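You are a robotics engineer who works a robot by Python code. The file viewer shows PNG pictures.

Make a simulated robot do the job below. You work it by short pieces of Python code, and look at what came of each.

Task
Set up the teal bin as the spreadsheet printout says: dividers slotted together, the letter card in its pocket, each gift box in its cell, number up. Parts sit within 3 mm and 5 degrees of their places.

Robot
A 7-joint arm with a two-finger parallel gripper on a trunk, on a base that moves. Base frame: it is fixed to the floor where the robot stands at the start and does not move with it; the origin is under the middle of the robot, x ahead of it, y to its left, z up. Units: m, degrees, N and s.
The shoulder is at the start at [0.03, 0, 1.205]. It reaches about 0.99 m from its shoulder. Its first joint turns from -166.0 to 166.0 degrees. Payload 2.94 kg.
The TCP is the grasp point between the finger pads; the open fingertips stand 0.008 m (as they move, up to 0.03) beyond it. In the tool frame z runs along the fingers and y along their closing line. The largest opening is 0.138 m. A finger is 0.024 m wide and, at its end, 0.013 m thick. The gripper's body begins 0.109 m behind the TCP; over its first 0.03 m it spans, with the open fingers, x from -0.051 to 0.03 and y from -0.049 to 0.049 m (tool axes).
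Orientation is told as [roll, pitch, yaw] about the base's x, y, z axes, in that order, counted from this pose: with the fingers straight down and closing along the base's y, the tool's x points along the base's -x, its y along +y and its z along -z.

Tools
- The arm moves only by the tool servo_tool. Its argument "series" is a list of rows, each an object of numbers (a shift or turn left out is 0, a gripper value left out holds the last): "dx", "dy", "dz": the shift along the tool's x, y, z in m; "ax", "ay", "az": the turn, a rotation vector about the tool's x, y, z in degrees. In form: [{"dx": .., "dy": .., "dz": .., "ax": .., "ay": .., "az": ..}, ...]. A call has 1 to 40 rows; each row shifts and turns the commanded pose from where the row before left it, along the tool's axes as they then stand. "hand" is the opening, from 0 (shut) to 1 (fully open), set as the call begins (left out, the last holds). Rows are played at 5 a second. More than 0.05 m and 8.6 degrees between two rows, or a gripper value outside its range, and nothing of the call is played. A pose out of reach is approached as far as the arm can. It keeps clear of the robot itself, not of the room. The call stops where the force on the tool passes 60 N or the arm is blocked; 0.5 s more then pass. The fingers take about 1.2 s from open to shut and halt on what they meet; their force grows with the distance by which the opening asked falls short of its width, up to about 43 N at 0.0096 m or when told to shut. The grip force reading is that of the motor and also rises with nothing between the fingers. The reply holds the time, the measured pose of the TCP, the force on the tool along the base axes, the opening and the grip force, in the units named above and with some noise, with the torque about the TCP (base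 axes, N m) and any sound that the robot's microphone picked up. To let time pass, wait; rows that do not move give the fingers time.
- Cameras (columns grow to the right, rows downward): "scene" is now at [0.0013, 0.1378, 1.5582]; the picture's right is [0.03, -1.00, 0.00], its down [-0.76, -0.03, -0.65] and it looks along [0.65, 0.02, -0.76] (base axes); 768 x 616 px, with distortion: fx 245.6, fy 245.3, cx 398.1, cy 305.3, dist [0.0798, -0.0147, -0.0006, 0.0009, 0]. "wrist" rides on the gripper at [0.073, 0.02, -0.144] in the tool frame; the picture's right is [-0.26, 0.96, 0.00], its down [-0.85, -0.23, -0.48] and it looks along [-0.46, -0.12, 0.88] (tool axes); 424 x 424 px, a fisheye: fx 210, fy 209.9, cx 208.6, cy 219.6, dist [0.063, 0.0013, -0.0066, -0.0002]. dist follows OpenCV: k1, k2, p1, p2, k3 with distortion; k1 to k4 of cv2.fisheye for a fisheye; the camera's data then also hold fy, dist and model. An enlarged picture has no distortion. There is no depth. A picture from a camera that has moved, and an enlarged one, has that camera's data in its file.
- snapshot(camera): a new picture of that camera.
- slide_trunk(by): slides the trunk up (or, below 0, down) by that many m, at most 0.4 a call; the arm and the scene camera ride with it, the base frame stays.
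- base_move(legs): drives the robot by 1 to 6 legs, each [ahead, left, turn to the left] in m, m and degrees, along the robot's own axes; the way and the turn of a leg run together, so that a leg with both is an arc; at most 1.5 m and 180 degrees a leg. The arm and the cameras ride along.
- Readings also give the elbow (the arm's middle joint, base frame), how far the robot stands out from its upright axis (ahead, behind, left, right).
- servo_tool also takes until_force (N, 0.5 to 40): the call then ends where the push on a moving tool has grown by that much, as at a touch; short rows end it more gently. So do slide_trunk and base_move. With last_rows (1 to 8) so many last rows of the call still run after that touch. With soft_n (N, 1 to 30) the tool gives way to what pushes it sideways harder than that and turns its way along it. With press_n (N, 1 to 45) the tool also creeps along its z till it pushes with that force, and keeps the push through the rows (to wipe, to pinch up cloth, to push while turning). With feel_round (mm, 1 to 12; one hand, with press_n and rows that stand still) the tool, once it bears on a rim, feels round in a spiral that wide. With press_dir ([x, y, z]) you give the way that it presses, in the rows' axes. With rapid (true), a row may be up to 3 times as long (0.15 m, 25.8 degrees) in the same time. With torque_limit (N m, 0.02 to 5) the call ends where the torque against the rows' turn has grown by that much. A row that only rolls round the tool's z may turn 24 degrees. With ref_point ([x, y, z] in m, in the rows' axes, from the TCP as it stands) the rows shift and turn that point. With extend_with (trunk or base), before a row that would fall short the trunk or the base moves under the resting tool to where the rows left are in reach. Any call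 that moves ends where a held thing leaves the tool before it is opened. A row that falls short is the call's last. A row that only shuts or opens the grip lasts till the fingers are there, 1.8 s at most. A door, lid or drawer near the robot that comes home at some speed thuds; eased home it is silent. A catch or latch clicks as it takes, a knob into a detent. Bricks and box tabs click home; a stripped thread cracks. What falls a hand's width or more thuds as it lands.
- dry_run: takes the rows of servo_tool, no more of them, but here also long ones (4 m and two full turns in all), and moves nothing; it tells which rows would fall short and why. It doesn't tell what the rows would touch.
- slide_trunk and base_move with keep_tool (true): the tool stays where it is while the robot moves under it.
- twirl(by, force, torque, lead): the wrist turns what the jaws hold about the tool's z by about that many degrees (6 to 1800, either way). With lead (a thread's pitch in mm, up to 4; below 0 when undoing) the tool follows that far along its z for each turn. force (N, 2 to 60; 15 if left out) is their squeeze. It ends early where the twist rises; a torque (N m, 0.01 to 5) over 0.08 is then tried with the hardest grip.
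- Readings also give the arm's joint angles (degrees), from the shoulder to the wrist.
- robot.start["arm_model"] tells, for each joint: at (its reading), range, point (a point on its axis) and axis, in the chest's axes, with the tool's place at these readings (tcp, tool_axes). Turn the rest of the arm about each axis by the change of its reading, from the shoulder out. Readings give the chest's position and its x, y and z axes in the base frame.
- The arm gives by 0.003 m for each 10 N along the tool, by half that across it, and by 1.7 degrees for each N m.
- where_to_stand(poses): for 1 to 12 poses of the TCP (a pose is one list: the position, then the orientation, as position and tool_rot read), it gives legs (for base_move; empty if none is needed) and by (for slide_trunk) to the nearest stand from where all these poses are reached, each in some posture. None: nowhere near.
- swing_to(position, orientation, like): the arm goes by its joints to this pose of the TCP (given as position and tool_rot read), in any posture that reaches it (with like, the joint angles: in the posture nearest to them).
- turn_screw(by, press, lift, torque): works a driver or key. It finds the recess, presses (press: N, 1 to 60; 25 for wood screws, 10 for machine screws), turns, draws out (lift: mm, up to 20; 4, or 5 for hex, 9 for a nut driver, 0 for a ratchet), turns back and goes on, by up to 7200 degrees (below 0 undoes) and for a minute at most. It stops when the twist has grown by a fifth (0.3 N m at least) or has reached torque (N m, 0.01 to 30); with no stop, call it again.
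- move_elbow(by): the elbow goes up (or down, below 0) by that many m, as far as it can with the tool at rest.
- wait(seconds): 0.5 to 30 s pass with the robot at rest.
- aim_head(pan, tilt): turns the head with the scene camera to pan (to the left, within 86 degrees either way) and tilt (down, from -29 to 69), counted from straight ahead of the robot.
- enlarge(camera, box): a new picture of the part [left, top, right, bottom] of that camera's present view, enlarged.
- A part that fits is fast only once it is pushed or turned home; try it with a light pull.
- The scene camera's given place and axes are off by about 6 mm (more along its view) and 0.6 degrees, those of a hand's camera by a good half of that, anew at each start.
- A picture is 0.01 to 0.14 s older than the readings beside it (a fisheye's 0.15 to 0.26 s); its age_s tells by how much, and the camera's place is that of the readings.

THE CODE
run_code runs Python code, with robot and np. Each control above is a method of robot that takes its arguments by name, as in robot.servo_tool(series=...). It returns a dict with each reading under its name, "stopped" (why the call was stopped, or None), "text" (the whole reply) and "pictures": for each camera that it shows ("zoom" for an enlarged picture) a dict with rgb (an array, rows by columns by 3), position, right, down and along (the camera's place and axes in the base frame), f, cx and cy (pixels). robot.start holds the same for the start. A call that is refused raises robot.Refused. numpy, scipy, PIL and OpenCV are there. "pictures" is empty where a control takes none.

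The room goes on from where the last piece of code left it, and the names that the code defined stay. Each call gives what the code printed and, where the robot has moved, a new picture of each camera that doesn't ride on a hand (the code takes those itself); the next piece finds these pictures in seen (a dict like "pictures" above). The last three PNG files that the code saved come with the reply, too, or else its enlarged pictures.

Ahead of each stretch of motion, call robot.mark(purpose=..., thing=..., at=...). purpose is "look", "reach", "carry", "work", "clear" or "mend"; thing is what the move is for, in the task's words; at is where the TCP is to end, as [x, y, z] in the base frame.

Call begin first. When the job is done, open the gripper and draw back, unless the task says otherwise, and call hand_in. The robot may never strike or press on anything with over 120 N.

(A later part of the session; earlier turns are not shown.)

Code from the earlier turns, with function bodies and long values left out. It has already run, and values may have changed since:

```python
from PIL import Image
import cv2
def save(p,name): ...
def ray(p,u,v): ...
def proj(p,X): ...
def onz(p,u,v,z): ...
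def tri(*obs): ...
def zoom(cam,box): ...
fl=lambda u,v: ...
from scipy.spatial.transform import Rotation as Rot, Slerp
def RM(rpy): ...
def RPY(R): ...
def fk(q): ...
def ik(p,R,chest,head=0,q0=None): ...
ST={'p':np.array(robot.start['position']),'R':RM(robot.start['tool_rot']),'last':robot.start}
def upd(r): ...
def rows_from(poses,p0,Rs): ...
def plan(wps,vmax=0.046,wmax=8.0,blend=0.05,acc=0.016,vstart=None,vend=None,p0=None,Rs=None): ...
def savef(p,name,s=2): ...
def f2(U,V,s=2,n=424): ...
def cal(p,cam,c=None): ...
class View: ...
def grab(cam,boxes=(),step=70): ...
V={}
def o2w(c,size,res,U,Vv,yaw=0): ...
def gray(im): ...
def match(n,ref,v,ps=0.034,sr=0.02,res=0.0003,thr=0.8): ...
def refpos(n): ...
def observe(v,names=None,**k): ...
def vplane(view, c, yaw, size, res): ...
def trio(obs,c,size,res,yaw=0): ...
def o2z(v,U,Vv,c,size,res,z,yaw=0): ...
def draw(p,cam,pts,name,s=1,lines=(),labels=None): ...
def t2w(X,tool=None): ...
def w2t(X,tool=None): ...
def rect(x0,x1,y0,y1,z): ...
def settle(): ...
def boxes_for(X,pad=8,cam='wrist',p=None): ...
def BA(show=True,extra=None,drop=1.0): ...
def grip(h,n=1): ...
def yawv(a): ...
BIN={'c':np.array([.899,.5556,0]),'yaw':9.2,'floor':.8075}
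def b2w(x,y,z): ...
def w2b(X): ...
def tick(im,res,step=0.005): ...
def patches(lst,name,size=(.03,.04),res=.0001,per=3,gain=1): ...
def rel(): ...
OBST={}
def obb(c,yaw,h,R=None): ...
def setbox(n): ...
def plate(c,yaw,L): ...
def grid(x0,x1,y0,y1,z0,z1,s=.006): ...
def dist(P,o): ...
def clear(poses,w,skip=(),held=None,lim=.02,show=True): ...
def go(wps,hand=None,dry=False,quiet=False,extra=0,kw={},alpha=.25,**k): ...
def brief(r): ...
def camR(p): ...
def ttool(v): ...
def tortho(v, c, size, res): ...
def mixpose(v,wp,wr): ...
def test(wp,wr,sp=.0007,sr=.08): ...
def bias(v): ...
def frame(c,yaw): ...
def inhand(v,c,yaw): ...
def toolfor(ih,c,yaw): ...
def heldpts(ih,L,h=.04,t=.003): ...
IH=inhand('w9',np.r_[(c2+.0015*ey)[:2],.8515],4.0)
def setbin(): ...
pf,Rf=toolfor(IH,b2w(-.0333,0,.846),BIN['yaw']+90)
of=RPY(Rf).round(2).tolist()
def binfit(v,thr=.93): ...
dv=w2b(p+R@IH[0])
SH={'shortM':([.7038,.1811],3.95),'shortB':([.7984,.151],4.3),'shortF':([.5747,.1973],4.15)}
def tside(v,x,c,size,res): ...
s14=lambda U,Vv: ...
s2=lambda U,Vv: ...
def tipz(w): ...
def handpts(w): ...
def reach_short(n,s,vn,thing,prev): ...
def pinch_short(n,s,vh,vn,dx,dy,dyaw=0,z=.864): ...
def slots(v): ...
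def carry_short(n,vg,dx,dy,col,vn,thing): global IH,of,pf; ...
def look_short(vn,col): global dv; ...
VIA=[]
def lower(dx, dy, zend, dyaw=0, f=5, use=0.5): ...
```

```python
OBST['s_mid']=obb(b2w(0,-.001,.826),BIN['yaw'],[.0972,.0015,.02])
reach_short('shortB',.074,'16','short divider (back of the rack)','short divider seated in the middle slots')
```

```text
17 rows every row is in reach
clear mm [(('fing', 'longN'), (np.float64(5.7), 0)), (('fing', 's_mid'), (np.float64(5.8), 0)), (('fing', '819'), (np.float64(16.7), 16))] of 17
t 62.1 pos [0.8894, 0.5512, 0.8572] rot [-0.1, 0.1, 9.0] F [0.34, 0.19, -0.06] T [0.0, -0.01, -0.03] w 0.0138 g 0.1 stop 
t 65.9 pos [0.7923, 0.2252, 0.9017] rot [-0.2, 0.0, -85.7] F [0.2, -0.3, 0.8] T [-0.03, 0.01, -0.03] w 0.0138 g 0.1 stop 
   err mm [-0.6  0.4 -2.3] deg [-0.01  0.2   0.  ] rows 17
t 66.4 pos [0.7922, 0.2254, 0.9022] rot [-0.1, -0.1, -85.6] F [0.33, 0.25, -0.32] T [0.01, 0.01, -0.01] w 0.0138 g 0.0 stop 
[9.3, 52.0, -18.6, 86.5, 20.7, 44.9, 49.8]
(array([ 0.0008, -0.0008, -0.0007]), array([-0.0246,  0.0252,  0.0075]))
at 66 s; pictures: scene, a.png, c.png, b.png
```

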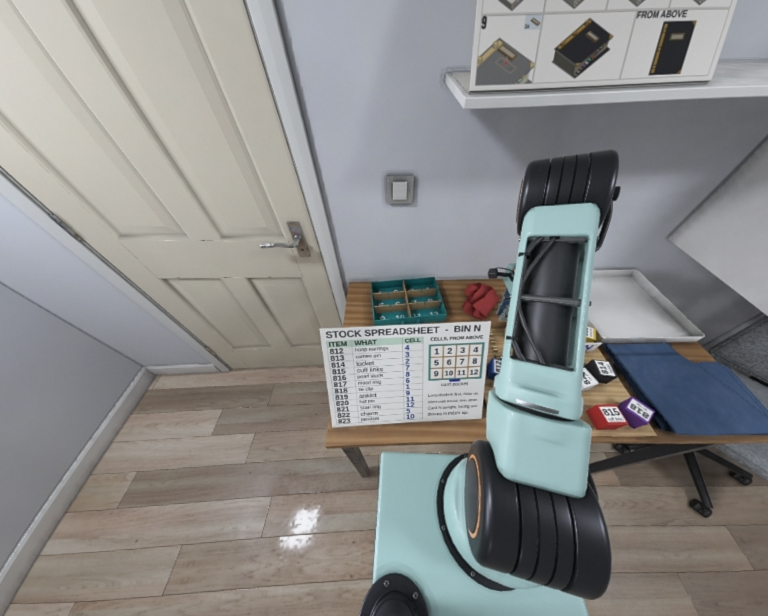

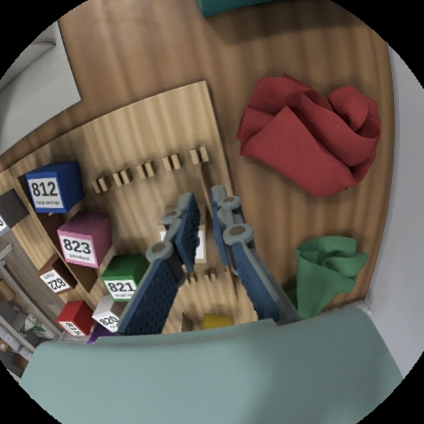

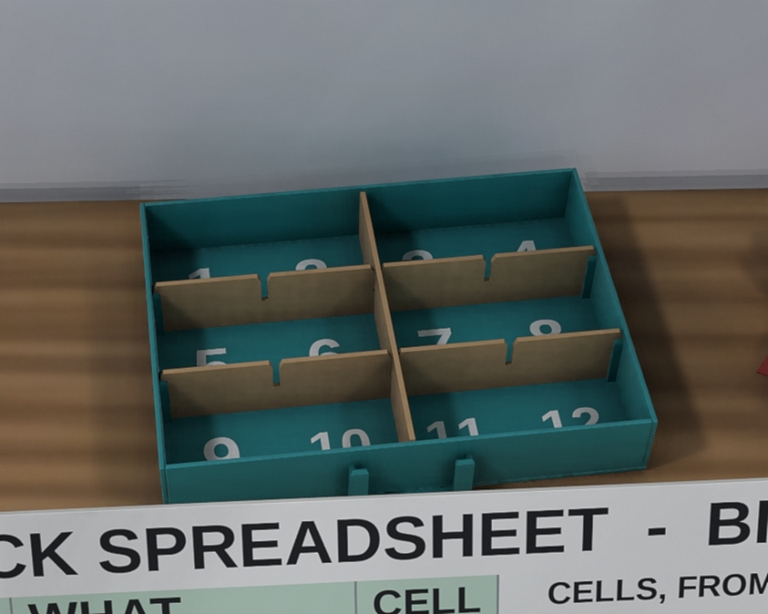

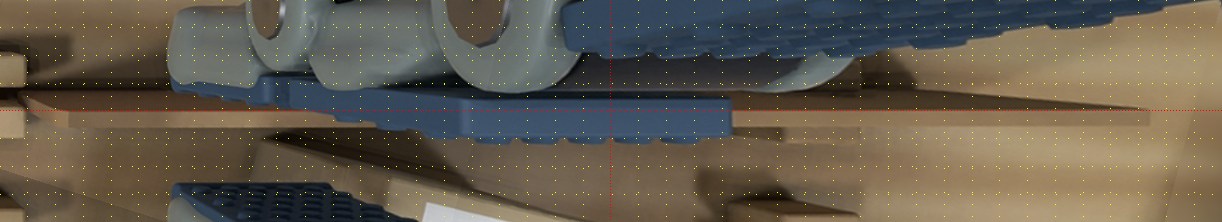

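```python
pinch_short('shortB',.074,'w16','w17',-.0013,.0003,.1,z=.865)
slots('s16')
```

```text
t 67.6 pos [0.7926, 0.2251, 0.8643] rot [-0.2, -0.1, -85.6] F [0.4, -0.2, -0.2] T [0.02, 0.0, -0.04] w 0.0138 g 0.0 stop 
   err mm [ 0.2  0.9 -0.7] deg [-0.12  0.19 -0.  ] rows 5
t 68.3 pos [0.7925, 0.2251, 0.8643] rot [-0.2, -0.1, -85.6] F [-0.09, 0.05, 0.02] T [0.03, 0.02, -0.03] w 0.0028 g 39.9 stop 
t 68.8 pos [0.7924, 0.2251, 0.8643] rot [-0.2, -0.1, -85.6] F [0.11, 0.3, 0.29] T [0.01, -0.02, 0.01] w 0.0028 g 39.6 stop 
(array([-0.    ,  0.0005, -0.0006]), array([0.0669, 0.0479, 0.1076]))
at 69 s; pictures: scene, a.png, b.png, c.png
```

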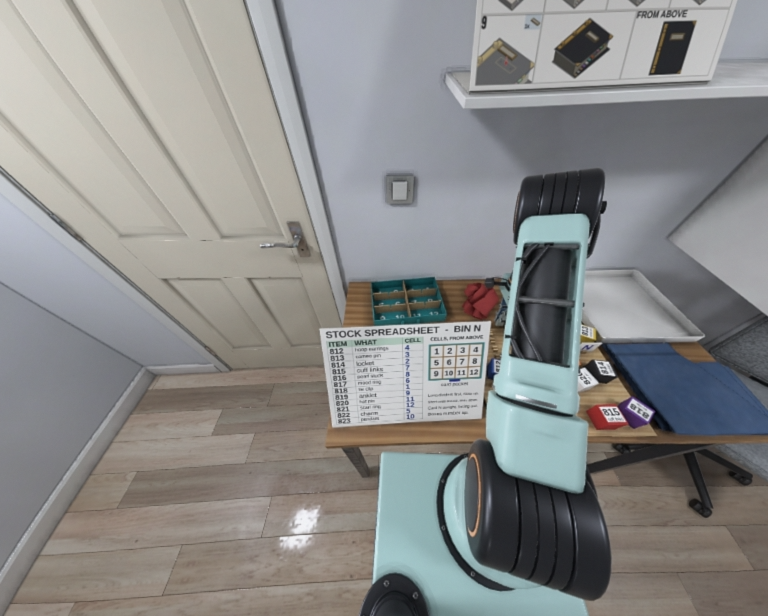

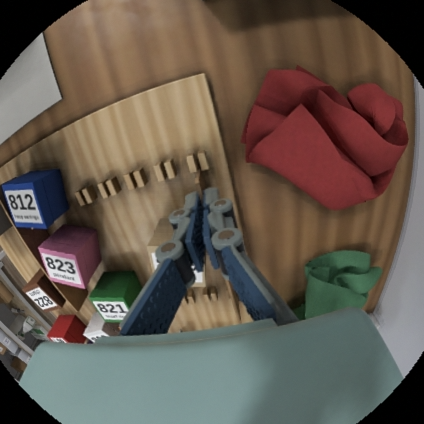

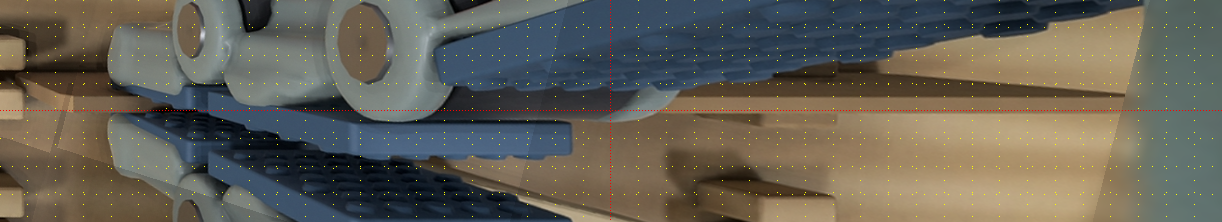

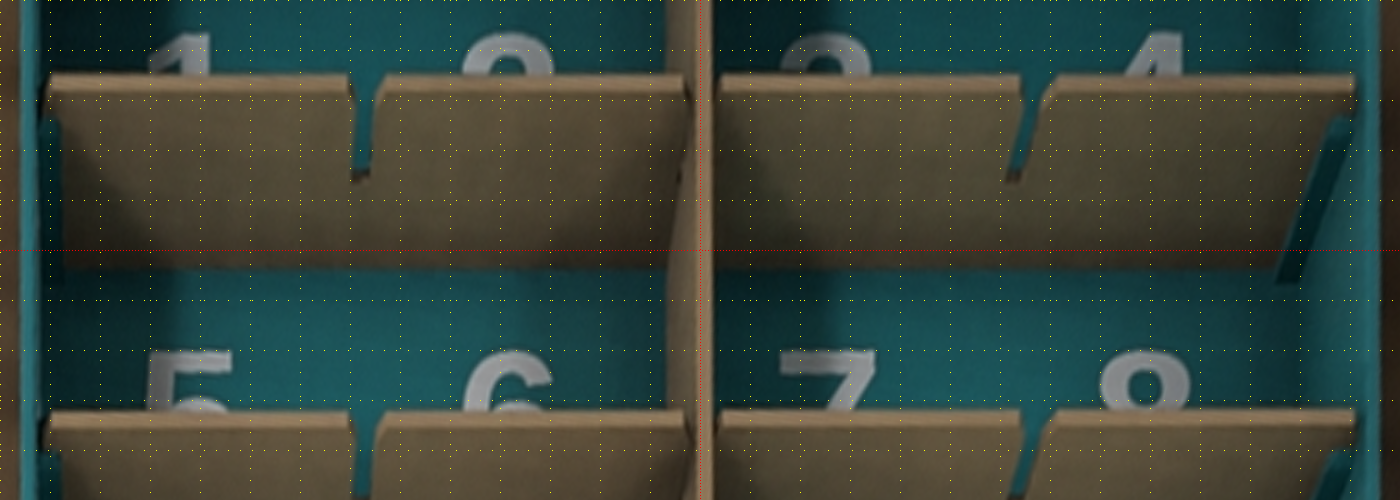

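```python
carry_short('shortB','w17',.0012,-.0004,.0665,'18','short divider across the left slots of the long dividers')
```

```text
in hand [-0.0739  0.0004  0.0126]
[0.8192 0.6092 0.8584] [-0.16, -0.17, 8.95]
18 rows every row is in reach
clear mm [(('held', '819'), (np.float64(8.7), 0)), (('held', 'binN'), (np.float64(9.6), 16)), (('held', 'binF'), (np.float64(9.6), 16)), (('held', 'longN'), (np.float64(10.0), 16)), (('held', 'longF'), (np.float64(10.0), 16)), (('fing', '819'), (np.float64(15.3), 0))] of 17
t 72.9 pos [0.8214, 0.609, 0.9095] rot [0.0, -0.6, 8.8] F [-0.6, 0.3, -0.3] T [0.0, 0.01, 0.01] w 0.0028 g 39.3 stop 
   err mm [ 2.2 -0.2  1.1] deg [ 0.22 -0.4  -0.15] rows 18
t 73.4 pos [0.8214, 0.6088, 0.9094] rot [0.0, -0.5, 8.8] F [-0.04, -0.1, -0.06] T [0.02, -0.01, 0.04] w 0.0028 g 39.9 stop 
[-16.0, 51.2, 2.2, 83.5, -2.7, 44.9, 10.6]
(array([ 0.0007, -0.0002,  0.0009]), array([ 0.0575,  0.0514, -0.0511]))
div [0.0015 0.0659 0.8966] [-0.09  0.37 -0.1 ]
at 73 s; pictures: scene, a.png, c.png, b.png
```

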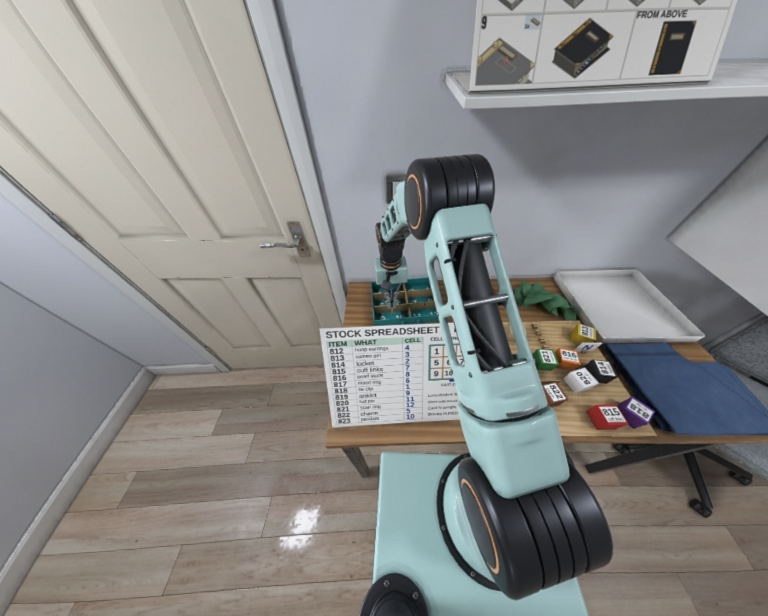

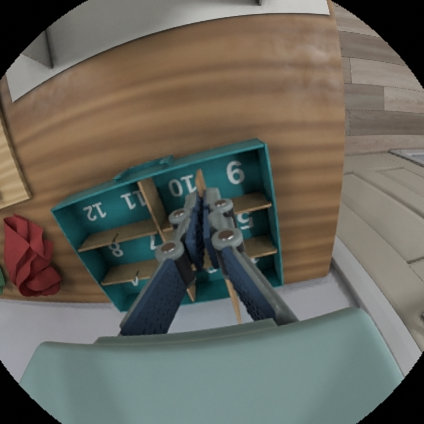

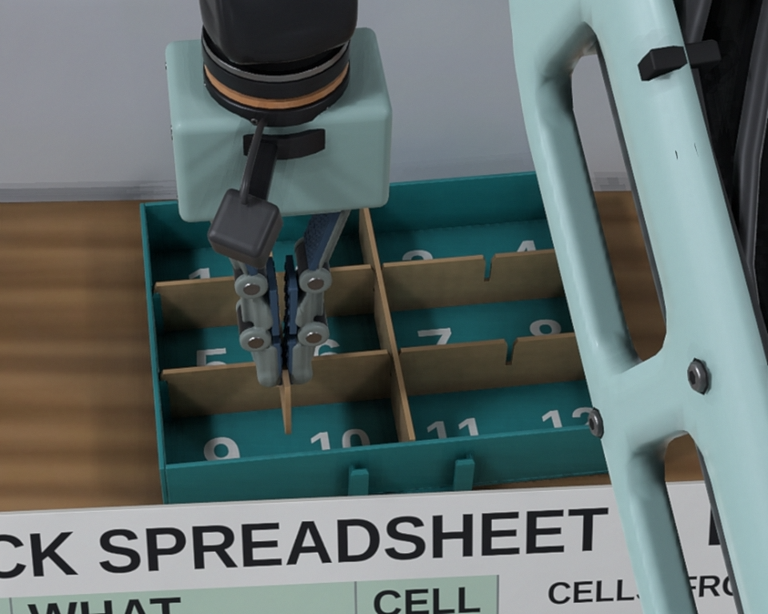

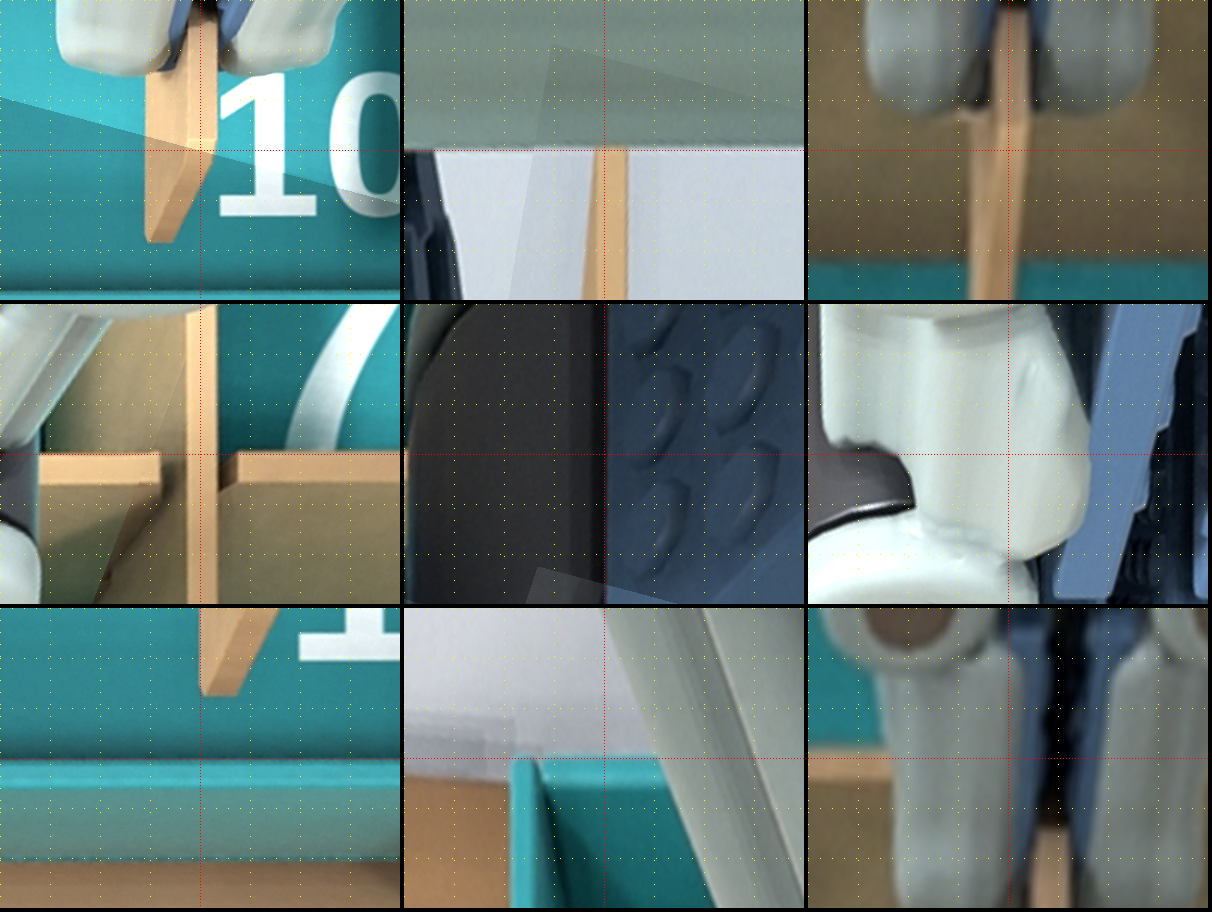

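```python
lower(-.0018,.0003,pf[2]-.005,dyaw=.1);brief(settle());look_short('19',.0665)
```

```text
t 74.8 pos [0.8198, 0.6095, 0.8955] rot [0.0, -0.5, 8.8] F [0.0, 0.0, -0.3] T [0.0, 0.0, 0.0] w 0.0028 g 39.6 stop stopped in row 5: the force on the tool changed by as much as was aske
   err mm [1.  0.5 0. ] deg [ 0.15 -0.2  -0.21] rows 12
(array([-73.3,  66.5, 895.5]), array([ 0. , -0.5,  8.8])) expected z 0.8584
t 75.4 pos [0.8196, 0.6096, 0.8956] rot [0.0, -0.5, 8.8] F [-0.32, -0.19, -0.2] T [-0.01, 0.0, -0.01] w 0.0028 g 39.8 stop 
(array([0.0005, 0.0013, 0.001 ]), array([0.112 , 0.0216, 0.1108]))
div [-0.0002  0.0653  0.8826] [-0.04  0.33 -0.26]
at 75 s; pictures: scene, a.png, c.png, b.png
```

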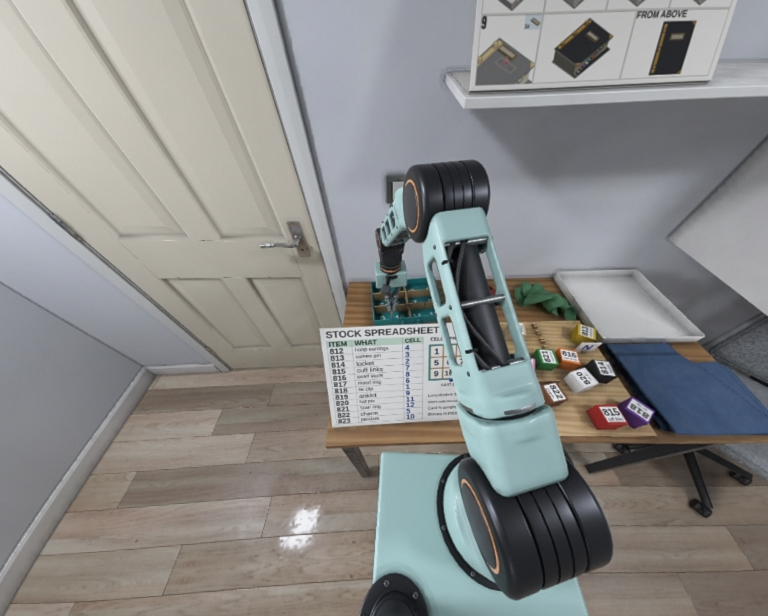

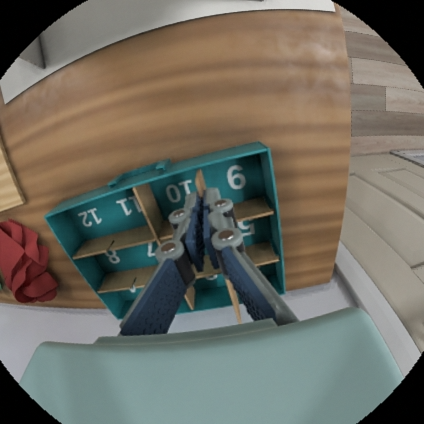

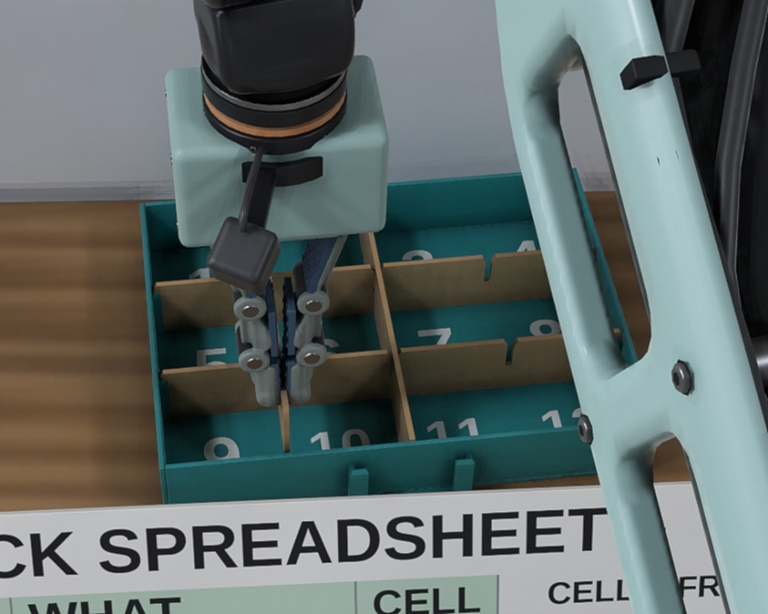

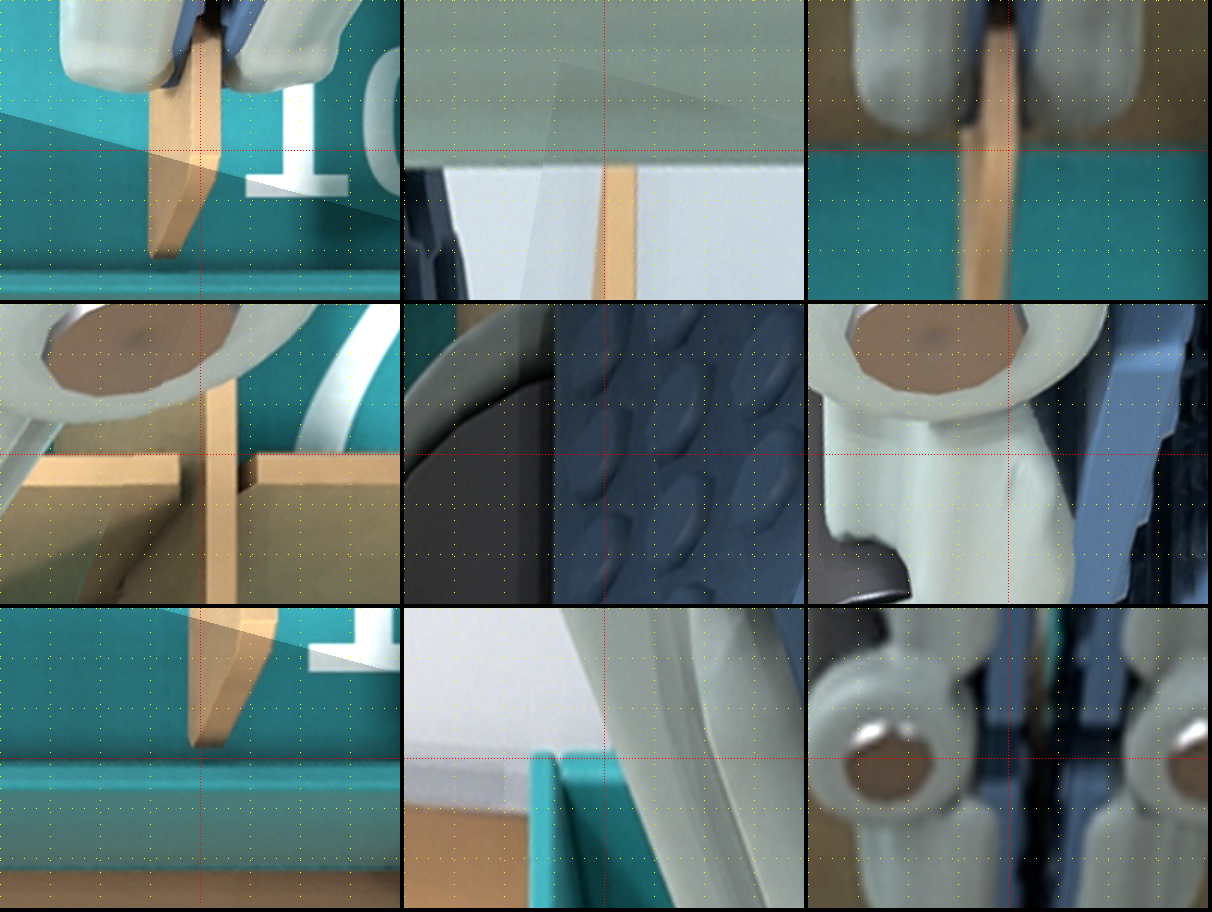

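```python
y=BIN['yaw']
P=[(-.1,.134,.8465),(.1,.134,.8465),(-.1,-.03,.8465),(.0333,.1306,.846)]
patches([(v,b2w(*q),y) for v in('s16','s18','s19') for q in P],'a.png',size=(.024,.03),per=4,gain=1.5)
# side view of the held divider's plane from the wrist camera, and a sharp look at its near slot and far end
zz=[zoom('wrist',b) for b in ([170,150,230,210],[200,250,270,325])];V['w19'].tiles+=zz
Image.fromarray(np.hstack([cv2.resize(z_['rgb'],None,fx=1.6,fy=1.6,interpolation=cv2.INTER_CUBIC) for z_ in zz])).save('b.png')
Z=zoom('scene',[375,275,410,325]);save(Z,'c.png')
```

```text
at 75 s; pictures: a.png, b.png, c.png
```

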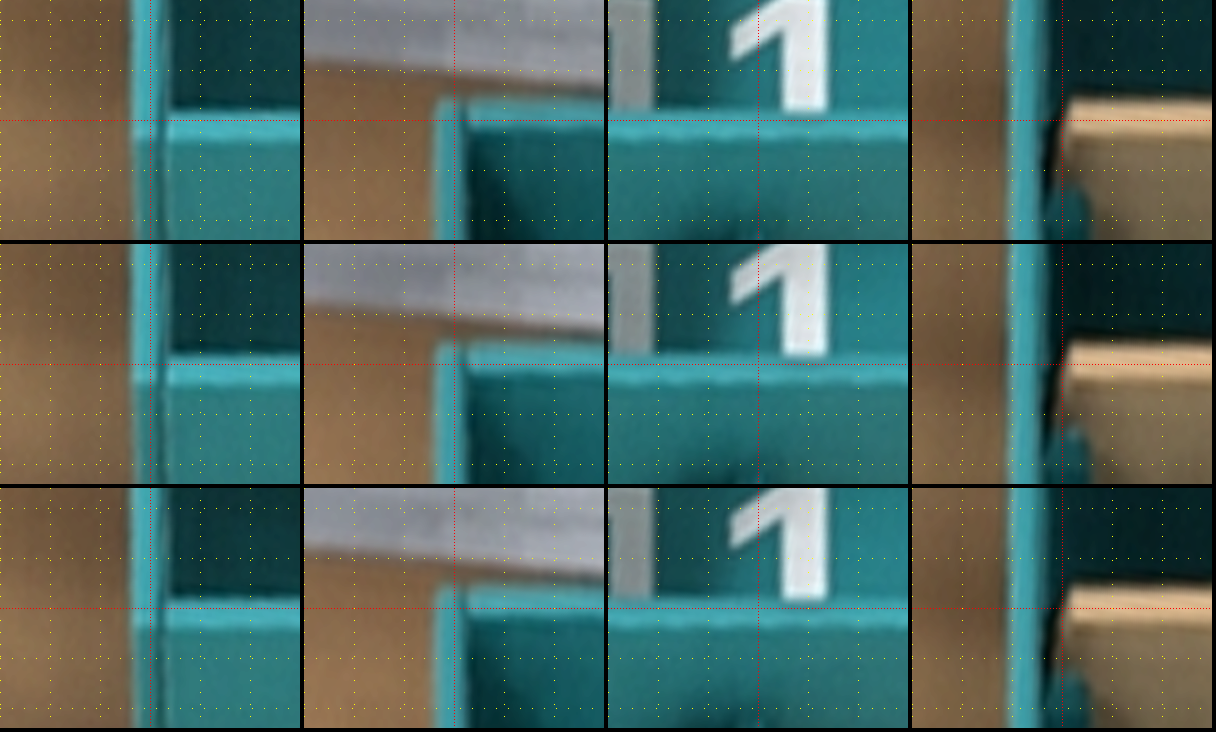

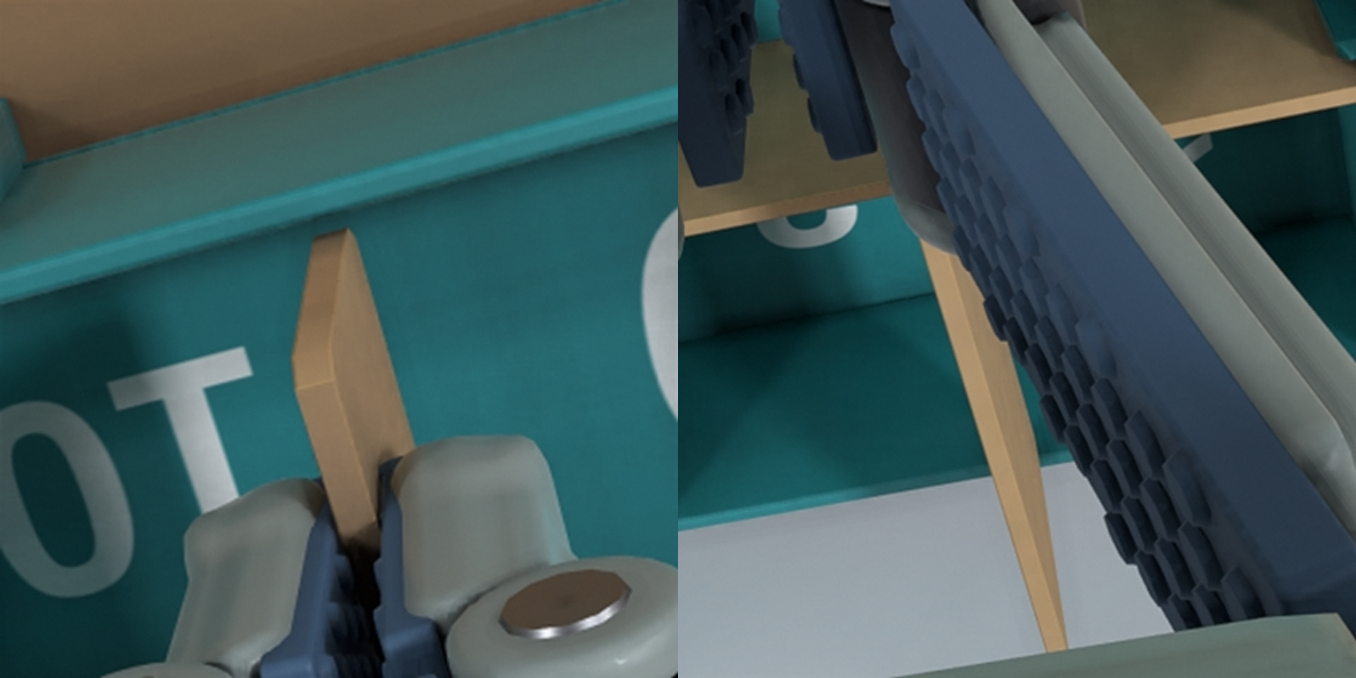

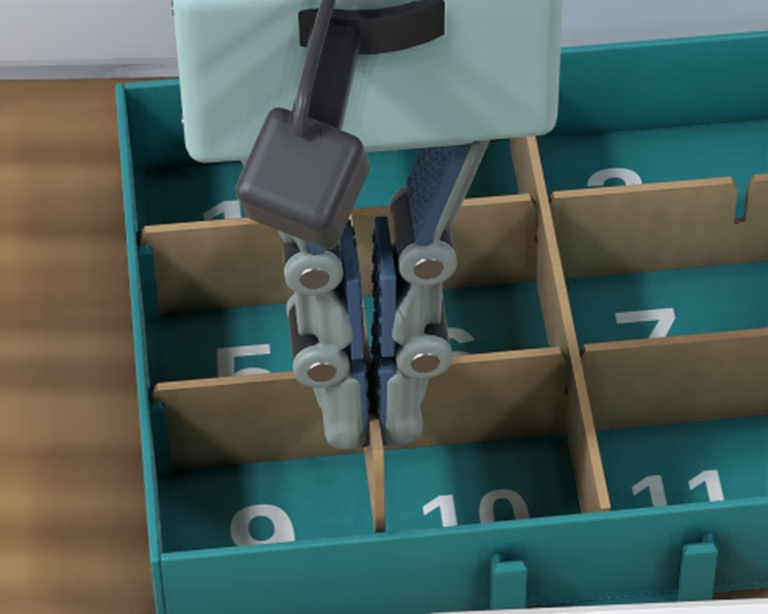

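```python
patches([('w19',b2w(.097,.0655,.8465),y),('w19',b2w(.097,.0655,.843),y),('w19',b2w(-.097,.0655,.843),y),('w18',b2w(.097,.0655,.8465),y),('w18',b2w(.097,.0655,.857),y),('w18',b2w(-.097,.0655,.857),y)],'a.png',size=(.024,.024),res=.00006,gain=1.4)
print(rel(),w2b(ST['cp']),RPY(ST['cR']))
```

```text
(array([-73.5,  66.6, 895.6]), array([ 0. , -0.5,  8.8])) [-0.0742  0.0662  0.8955] [-0.0902 -0.3332  8.9595]
at 75 s; pictures: a.png
```

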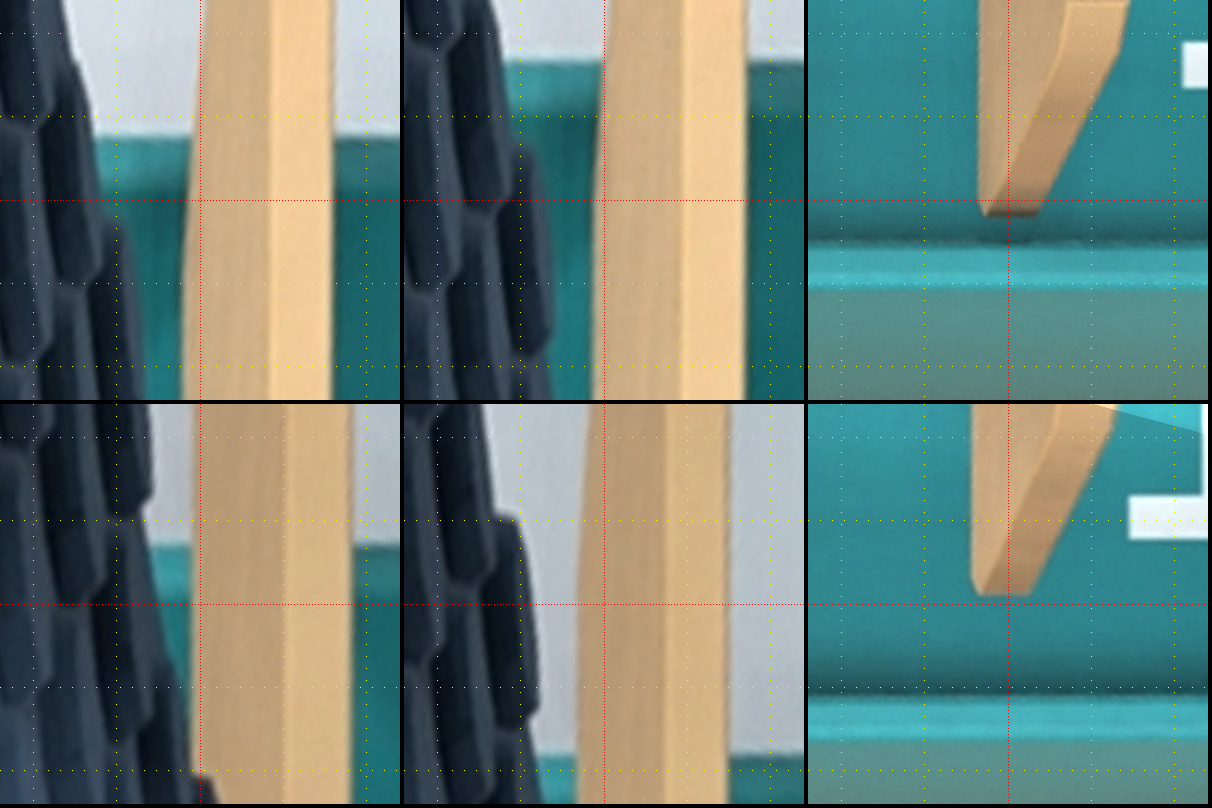

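```python
ex,ey=yawv(BIN['yaw']);t=ST['cp']-.0009*ex-.0003*ey;o=RPY(ST['cR']).tolist()
go([([t[0],t[1],.8945],o,.002),([t[0],t[1],pf[2]-.005],o,.005)],blend=.0005,kw=dict(until_force=6));print(rel(),pf[2]);brief(settle());look_short('20',.0665)
```

```text
t 77.8 pos [0.8181, 0.6091, 0.8593] rot [-0.4, -0.2, 9.0] F [-0.2, 0.3, 0.3] T [-0.01, 0.05, 0.02] w 0.0028 g 40.1 stop stopped in row 9: the force on the tool changed by as much as was aske
   err mm [-0.1  0.4  0. ] deg [-0.33  0.08  0.04] rows 9
(array([-75.1,  66.4, 859.3]), array([-0.4, -0.2,  9. ])) 0.8583799310198711
t 78.3 pos [0.8181, 0.6091, 0.8593] rot [-0.4, -0.2, 9.0] F [-0.02, 0.46, 0.38] T [-0.02, 0.06, 0.03] w 0.0028 g 40.1 stop 
(array([-0.0007,  0.0007,  0.0017]), array([-0.0111, -0.0281,  0.0769]))
div [-0.0005  0.0657  0.8452] [ 0.23  0.   -0.03]
at 78 s; pictures: scene, a.png, c.png, b.png
```

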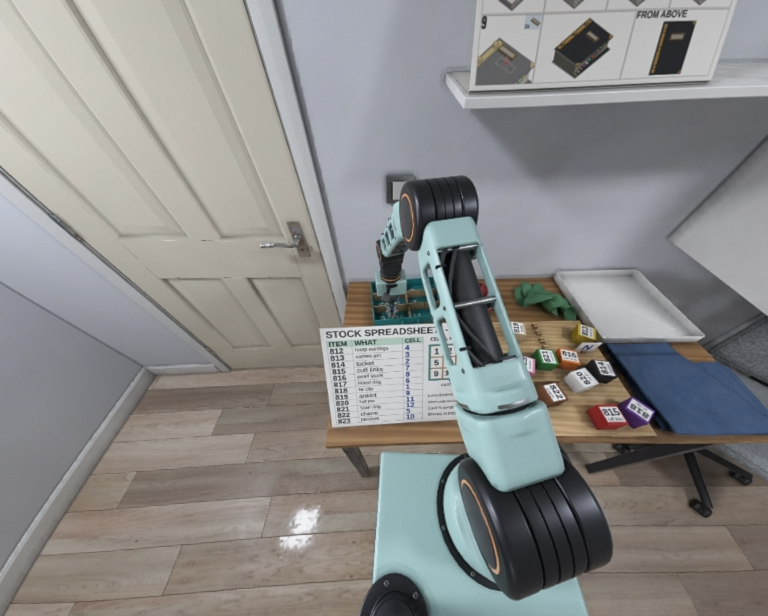

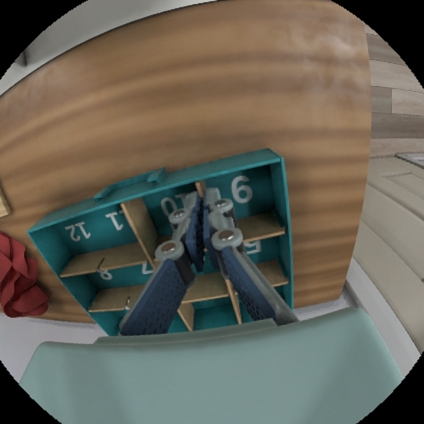

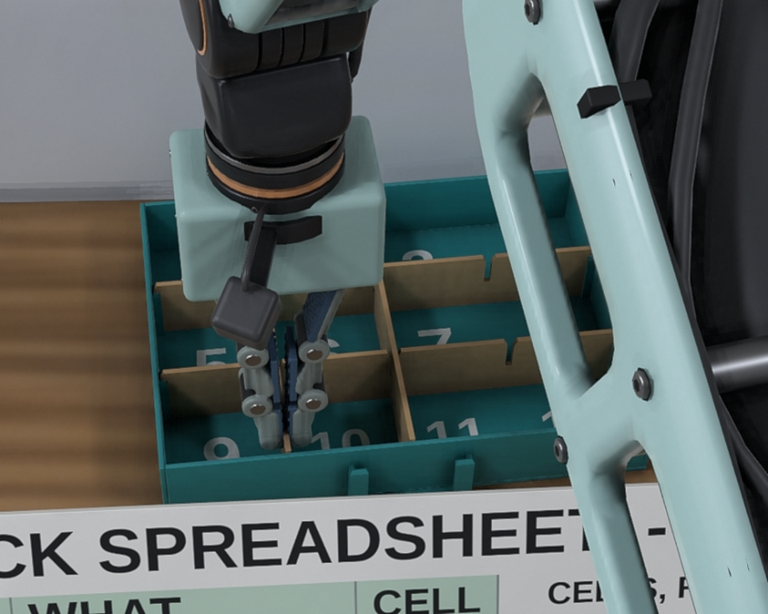

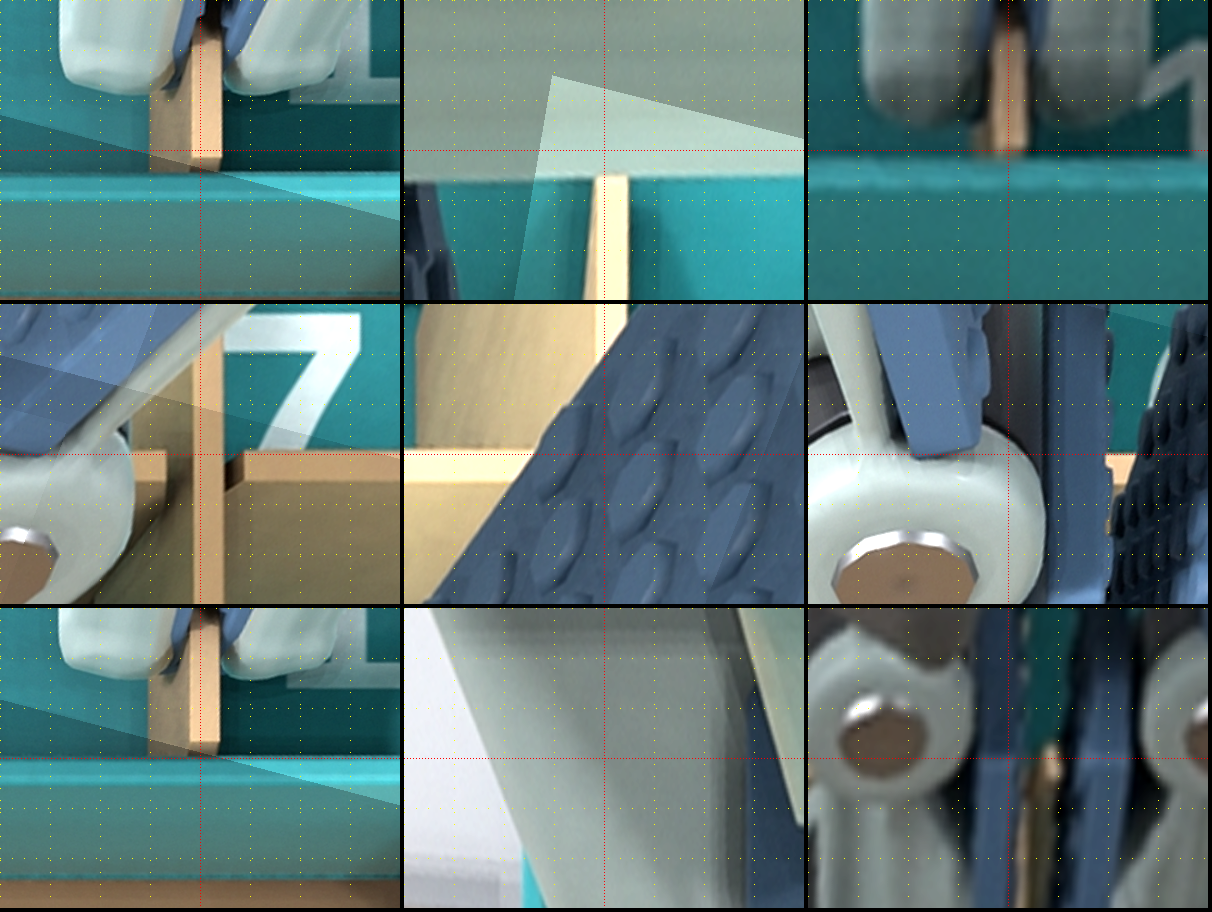

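```python
OBST['s_left']=obb(b2w(0,.066,.826),BIN['yaw'],[.0972,.0015,.02])
def reach_short(n,s,vn,thing,prev,via=()):
    c,a_=SH[n];ex,ey=yawv(a_);g=np.r_[c,.864]+s*ey;p=ST['cp'];o=RPY(ST['cR']).tolist()
    wps=[(p+[0,0,.07],o,.03)]+list(via)+[(g+[0,0,.075],a_-90),(g+[0,0,.04],a_-90,.02)]
    ps=go(wps,dry=True,blend=.06);cl=clear(ps,.015,lim=.04)
    assert min([d for k,(d,i) in cl.items()]+[9])>3.5 and cl.get(('body','sheet'),(99,))[0]>20
    robot.mark(purpose='clear',thing=prev,at=(p+[0,0,.07]).tolist())
    grip(0.105)
    robot.mark(purpose='reach',thing=thing,at=g.tolist())
    go(wps,blend=.06);brief(settle());print(ST['last']['joint angles'])
    V['w'+vn]=grab('wrist',[[130,20,260,300]],step=80);save(V['w'+vn].tiles[0],'a.png')
    V['s'+vn]=grab('scene',[[362,265,452,330]],step=90);save(V['s'+vn].tiles[1],'c.png');print(bias('w'+vn))
    Image.fromarray(tick(V['w'+vn].ortho([c[0],c[1],.852],(.07,.22),.00018,yaw=a_),.00018,.005)).save('b.png')
reach_short('shortF',.015,'21','short divider (front of the board)','short divider seated in the left slots',via=[([.765,.27,.94],-40)])
```

```text
18 rows every row is in reach
clear mm [(('fing', 's_left'), (np.float64(5.9), 0)), (('fing', 'binN'), (np.float64(11.5), 0)), (('body', 'sheet'), (np.float64(12.0), 13)), (('fing', '823'), (np.float64(13.4), 17)), (('fing', 'shortF'), (np.float64(24.3), 17)), (('fing', '812'), (np.float64(24.6), 17)), (('fing', 'longN'), (np.float64(27.6), 0)), (('fing', '822'), (np.float64(33.2), 17))] of 18
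Traceback (most recent call last):
  File "code54", line 15, in <module>
    reach_short('shortF',.015,'21','short divider (front of the board)','short divider seated in the left slots',via=[([.765,.27,.94],-40)])
    ~~~~~~~~~~~^^^^^^^^^^^^^^^^^^^^^^^^^^^^^^^^^^^^^^^^^^^^^^^^^^^^^^^^^^^^^^^^^^^^^^^^^^^^^^^^^^^^^^^^^^^^^^^^^^^^^^^^^^^^^^^^^^^^^^^^^^^^^
  File "code54", line 7, in reach_short
    assert min([d for k,(d,i) in cl.items()]+[9])>3.5 and cl.get(('body','sheet'),(99,))[0]>20
           ^^^^^^^^^^^^^^^^^^^^^^^^^^^^^^^^^^^^^^^^^^^^^^^^^^^^^^^^^^^^^^^^^^^^^^^^^^^^^^^^^^^
AssertionError
at 78 s; pictures: scene
```

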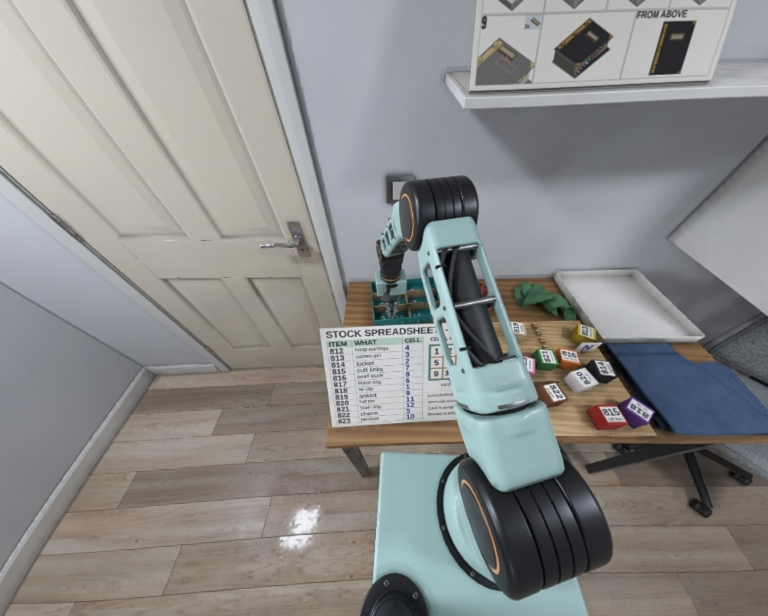

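```python
reach_short('shortF',.015,'21','short divider (front of the board)','short divider seated in the left slots',via=[([.77,.225,.945],-35)])
```

```text
20 rows every row is in reach
clear mm [(('fing', 's_left'), (np.float64(5.9), 0)), (('fing', 'binN'), (np.float64(11.5), 0)), (('fing', '823'), (np.float64(13.4), 19)), (('body', 'sheet'), (np.float64(24.3), 16)), (('fing', 'shortF'), (np.float64(24.3), 19)), (('fing', '812'), (np.float64(24.6), 19)), (('fing', 'longN'), (np.float64(27.6), 0)), (('fing', '822'), (np.float64(33.2), 19))] of 20
t 78.8 pos [0.818, 0.6091, 0.8593] rot [-0.4, -0.2, 9.0] F [-0.09, 0.01, 0.21] T [0.03, -0.01, -0.01] w 0.0138 g 0.0 stop 
t 83.2 pos [0.5721, 0.2122, 0.9027] rot [-0.2, -0.1, -85.9] F [0.9, -1.3, 0.1] T [0.01, 0.04, 0.01] w 0.0138 g 0.0 stop 
   err mm [-1.5 -0.1 -1.3] deg [-0.11  0.19 -0.05] rows 20
t 83.7 pos [0.5723, 0.2122, 0.903] rot [-0.2, -0.1, -85.9] F [0.38, 0.31, 0.08] T [0.02, -0.01, 0.0] w 0.0138 g 0.1 stop 
[21.5, 33.4, -16.5, 127.1, 23.6, 22.4, 28.6]
(array([-0.001 ,  0.0002,  0.0007]), array([ 0.1363, -0.0394,  0.0236]))
at 84 s; pictures: scene, a.png, c.png, b.png
```

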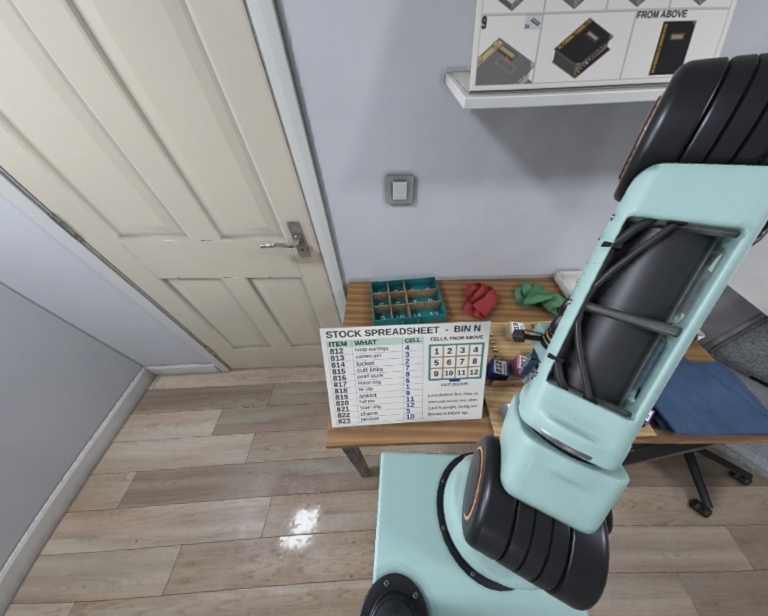

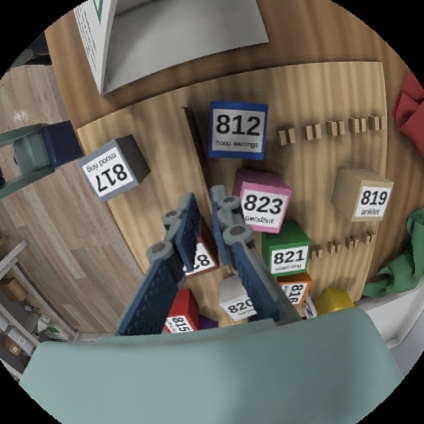

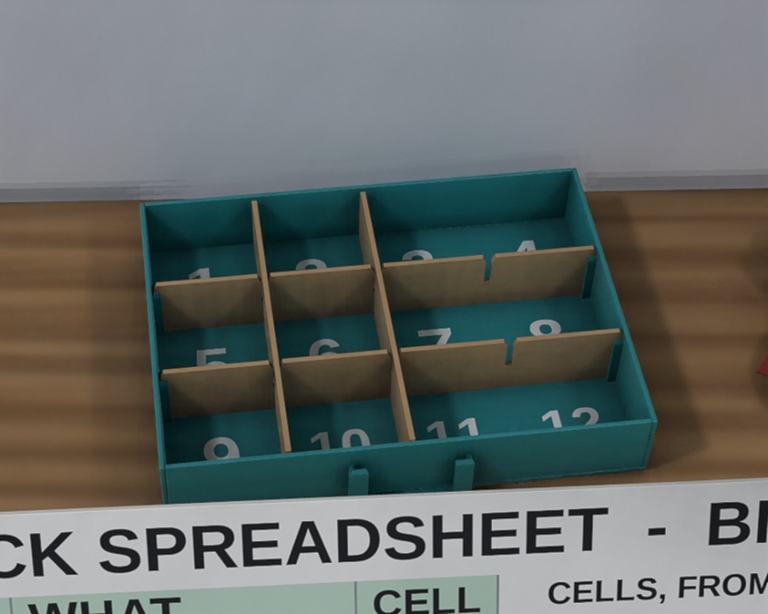

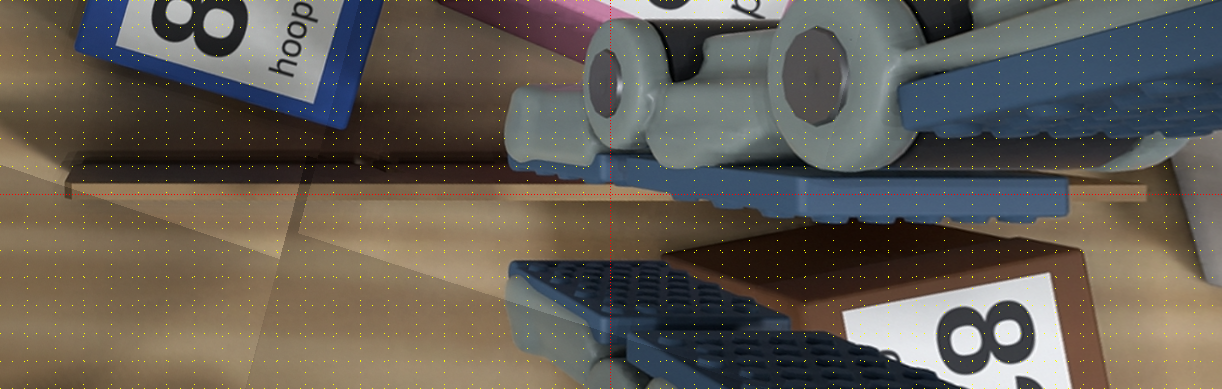

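```python
pinch_short('shortF',.0145,'w21','w22',.0003,.0004,-.07,z=.865)
slots('s21')
```

```text
t 85.1 pos [0.574, 0.212, 0.865] rot [-0.2, -0.1, -85.9] F [-1.1, 0.8, 0.1] T [0.02, 0.0, -0.01] w 0.0138 g 0.0 stop 
   err mm [ 1.1 -0.4  0. ] deg [-0.11  0.19  0.02] rows 5
t 85.9 pos [0.5739, 0.212, 0.8651] rot [0.4, 0.0, -85.8] F [0.26, -0.06, -0.08] T [0.03, 0.02, -0.05] w 0.0028 g 39.2 stop 
t 86.4 pos [0.5739, 0.2119, 0.8651] rot [0.4, 0.0, -85.8] F [-0.24, -0.39, -0.26] T [0.0, -0.01, 0.01] w 0.0028 g 40.2 stop 
(array([ 0.0011, -0.001 ,  0.0009]), array([ 0.1998, -0.0983,  0.0834]))
at 86 s; pictures: scene, a.png, b.png, c.png
```

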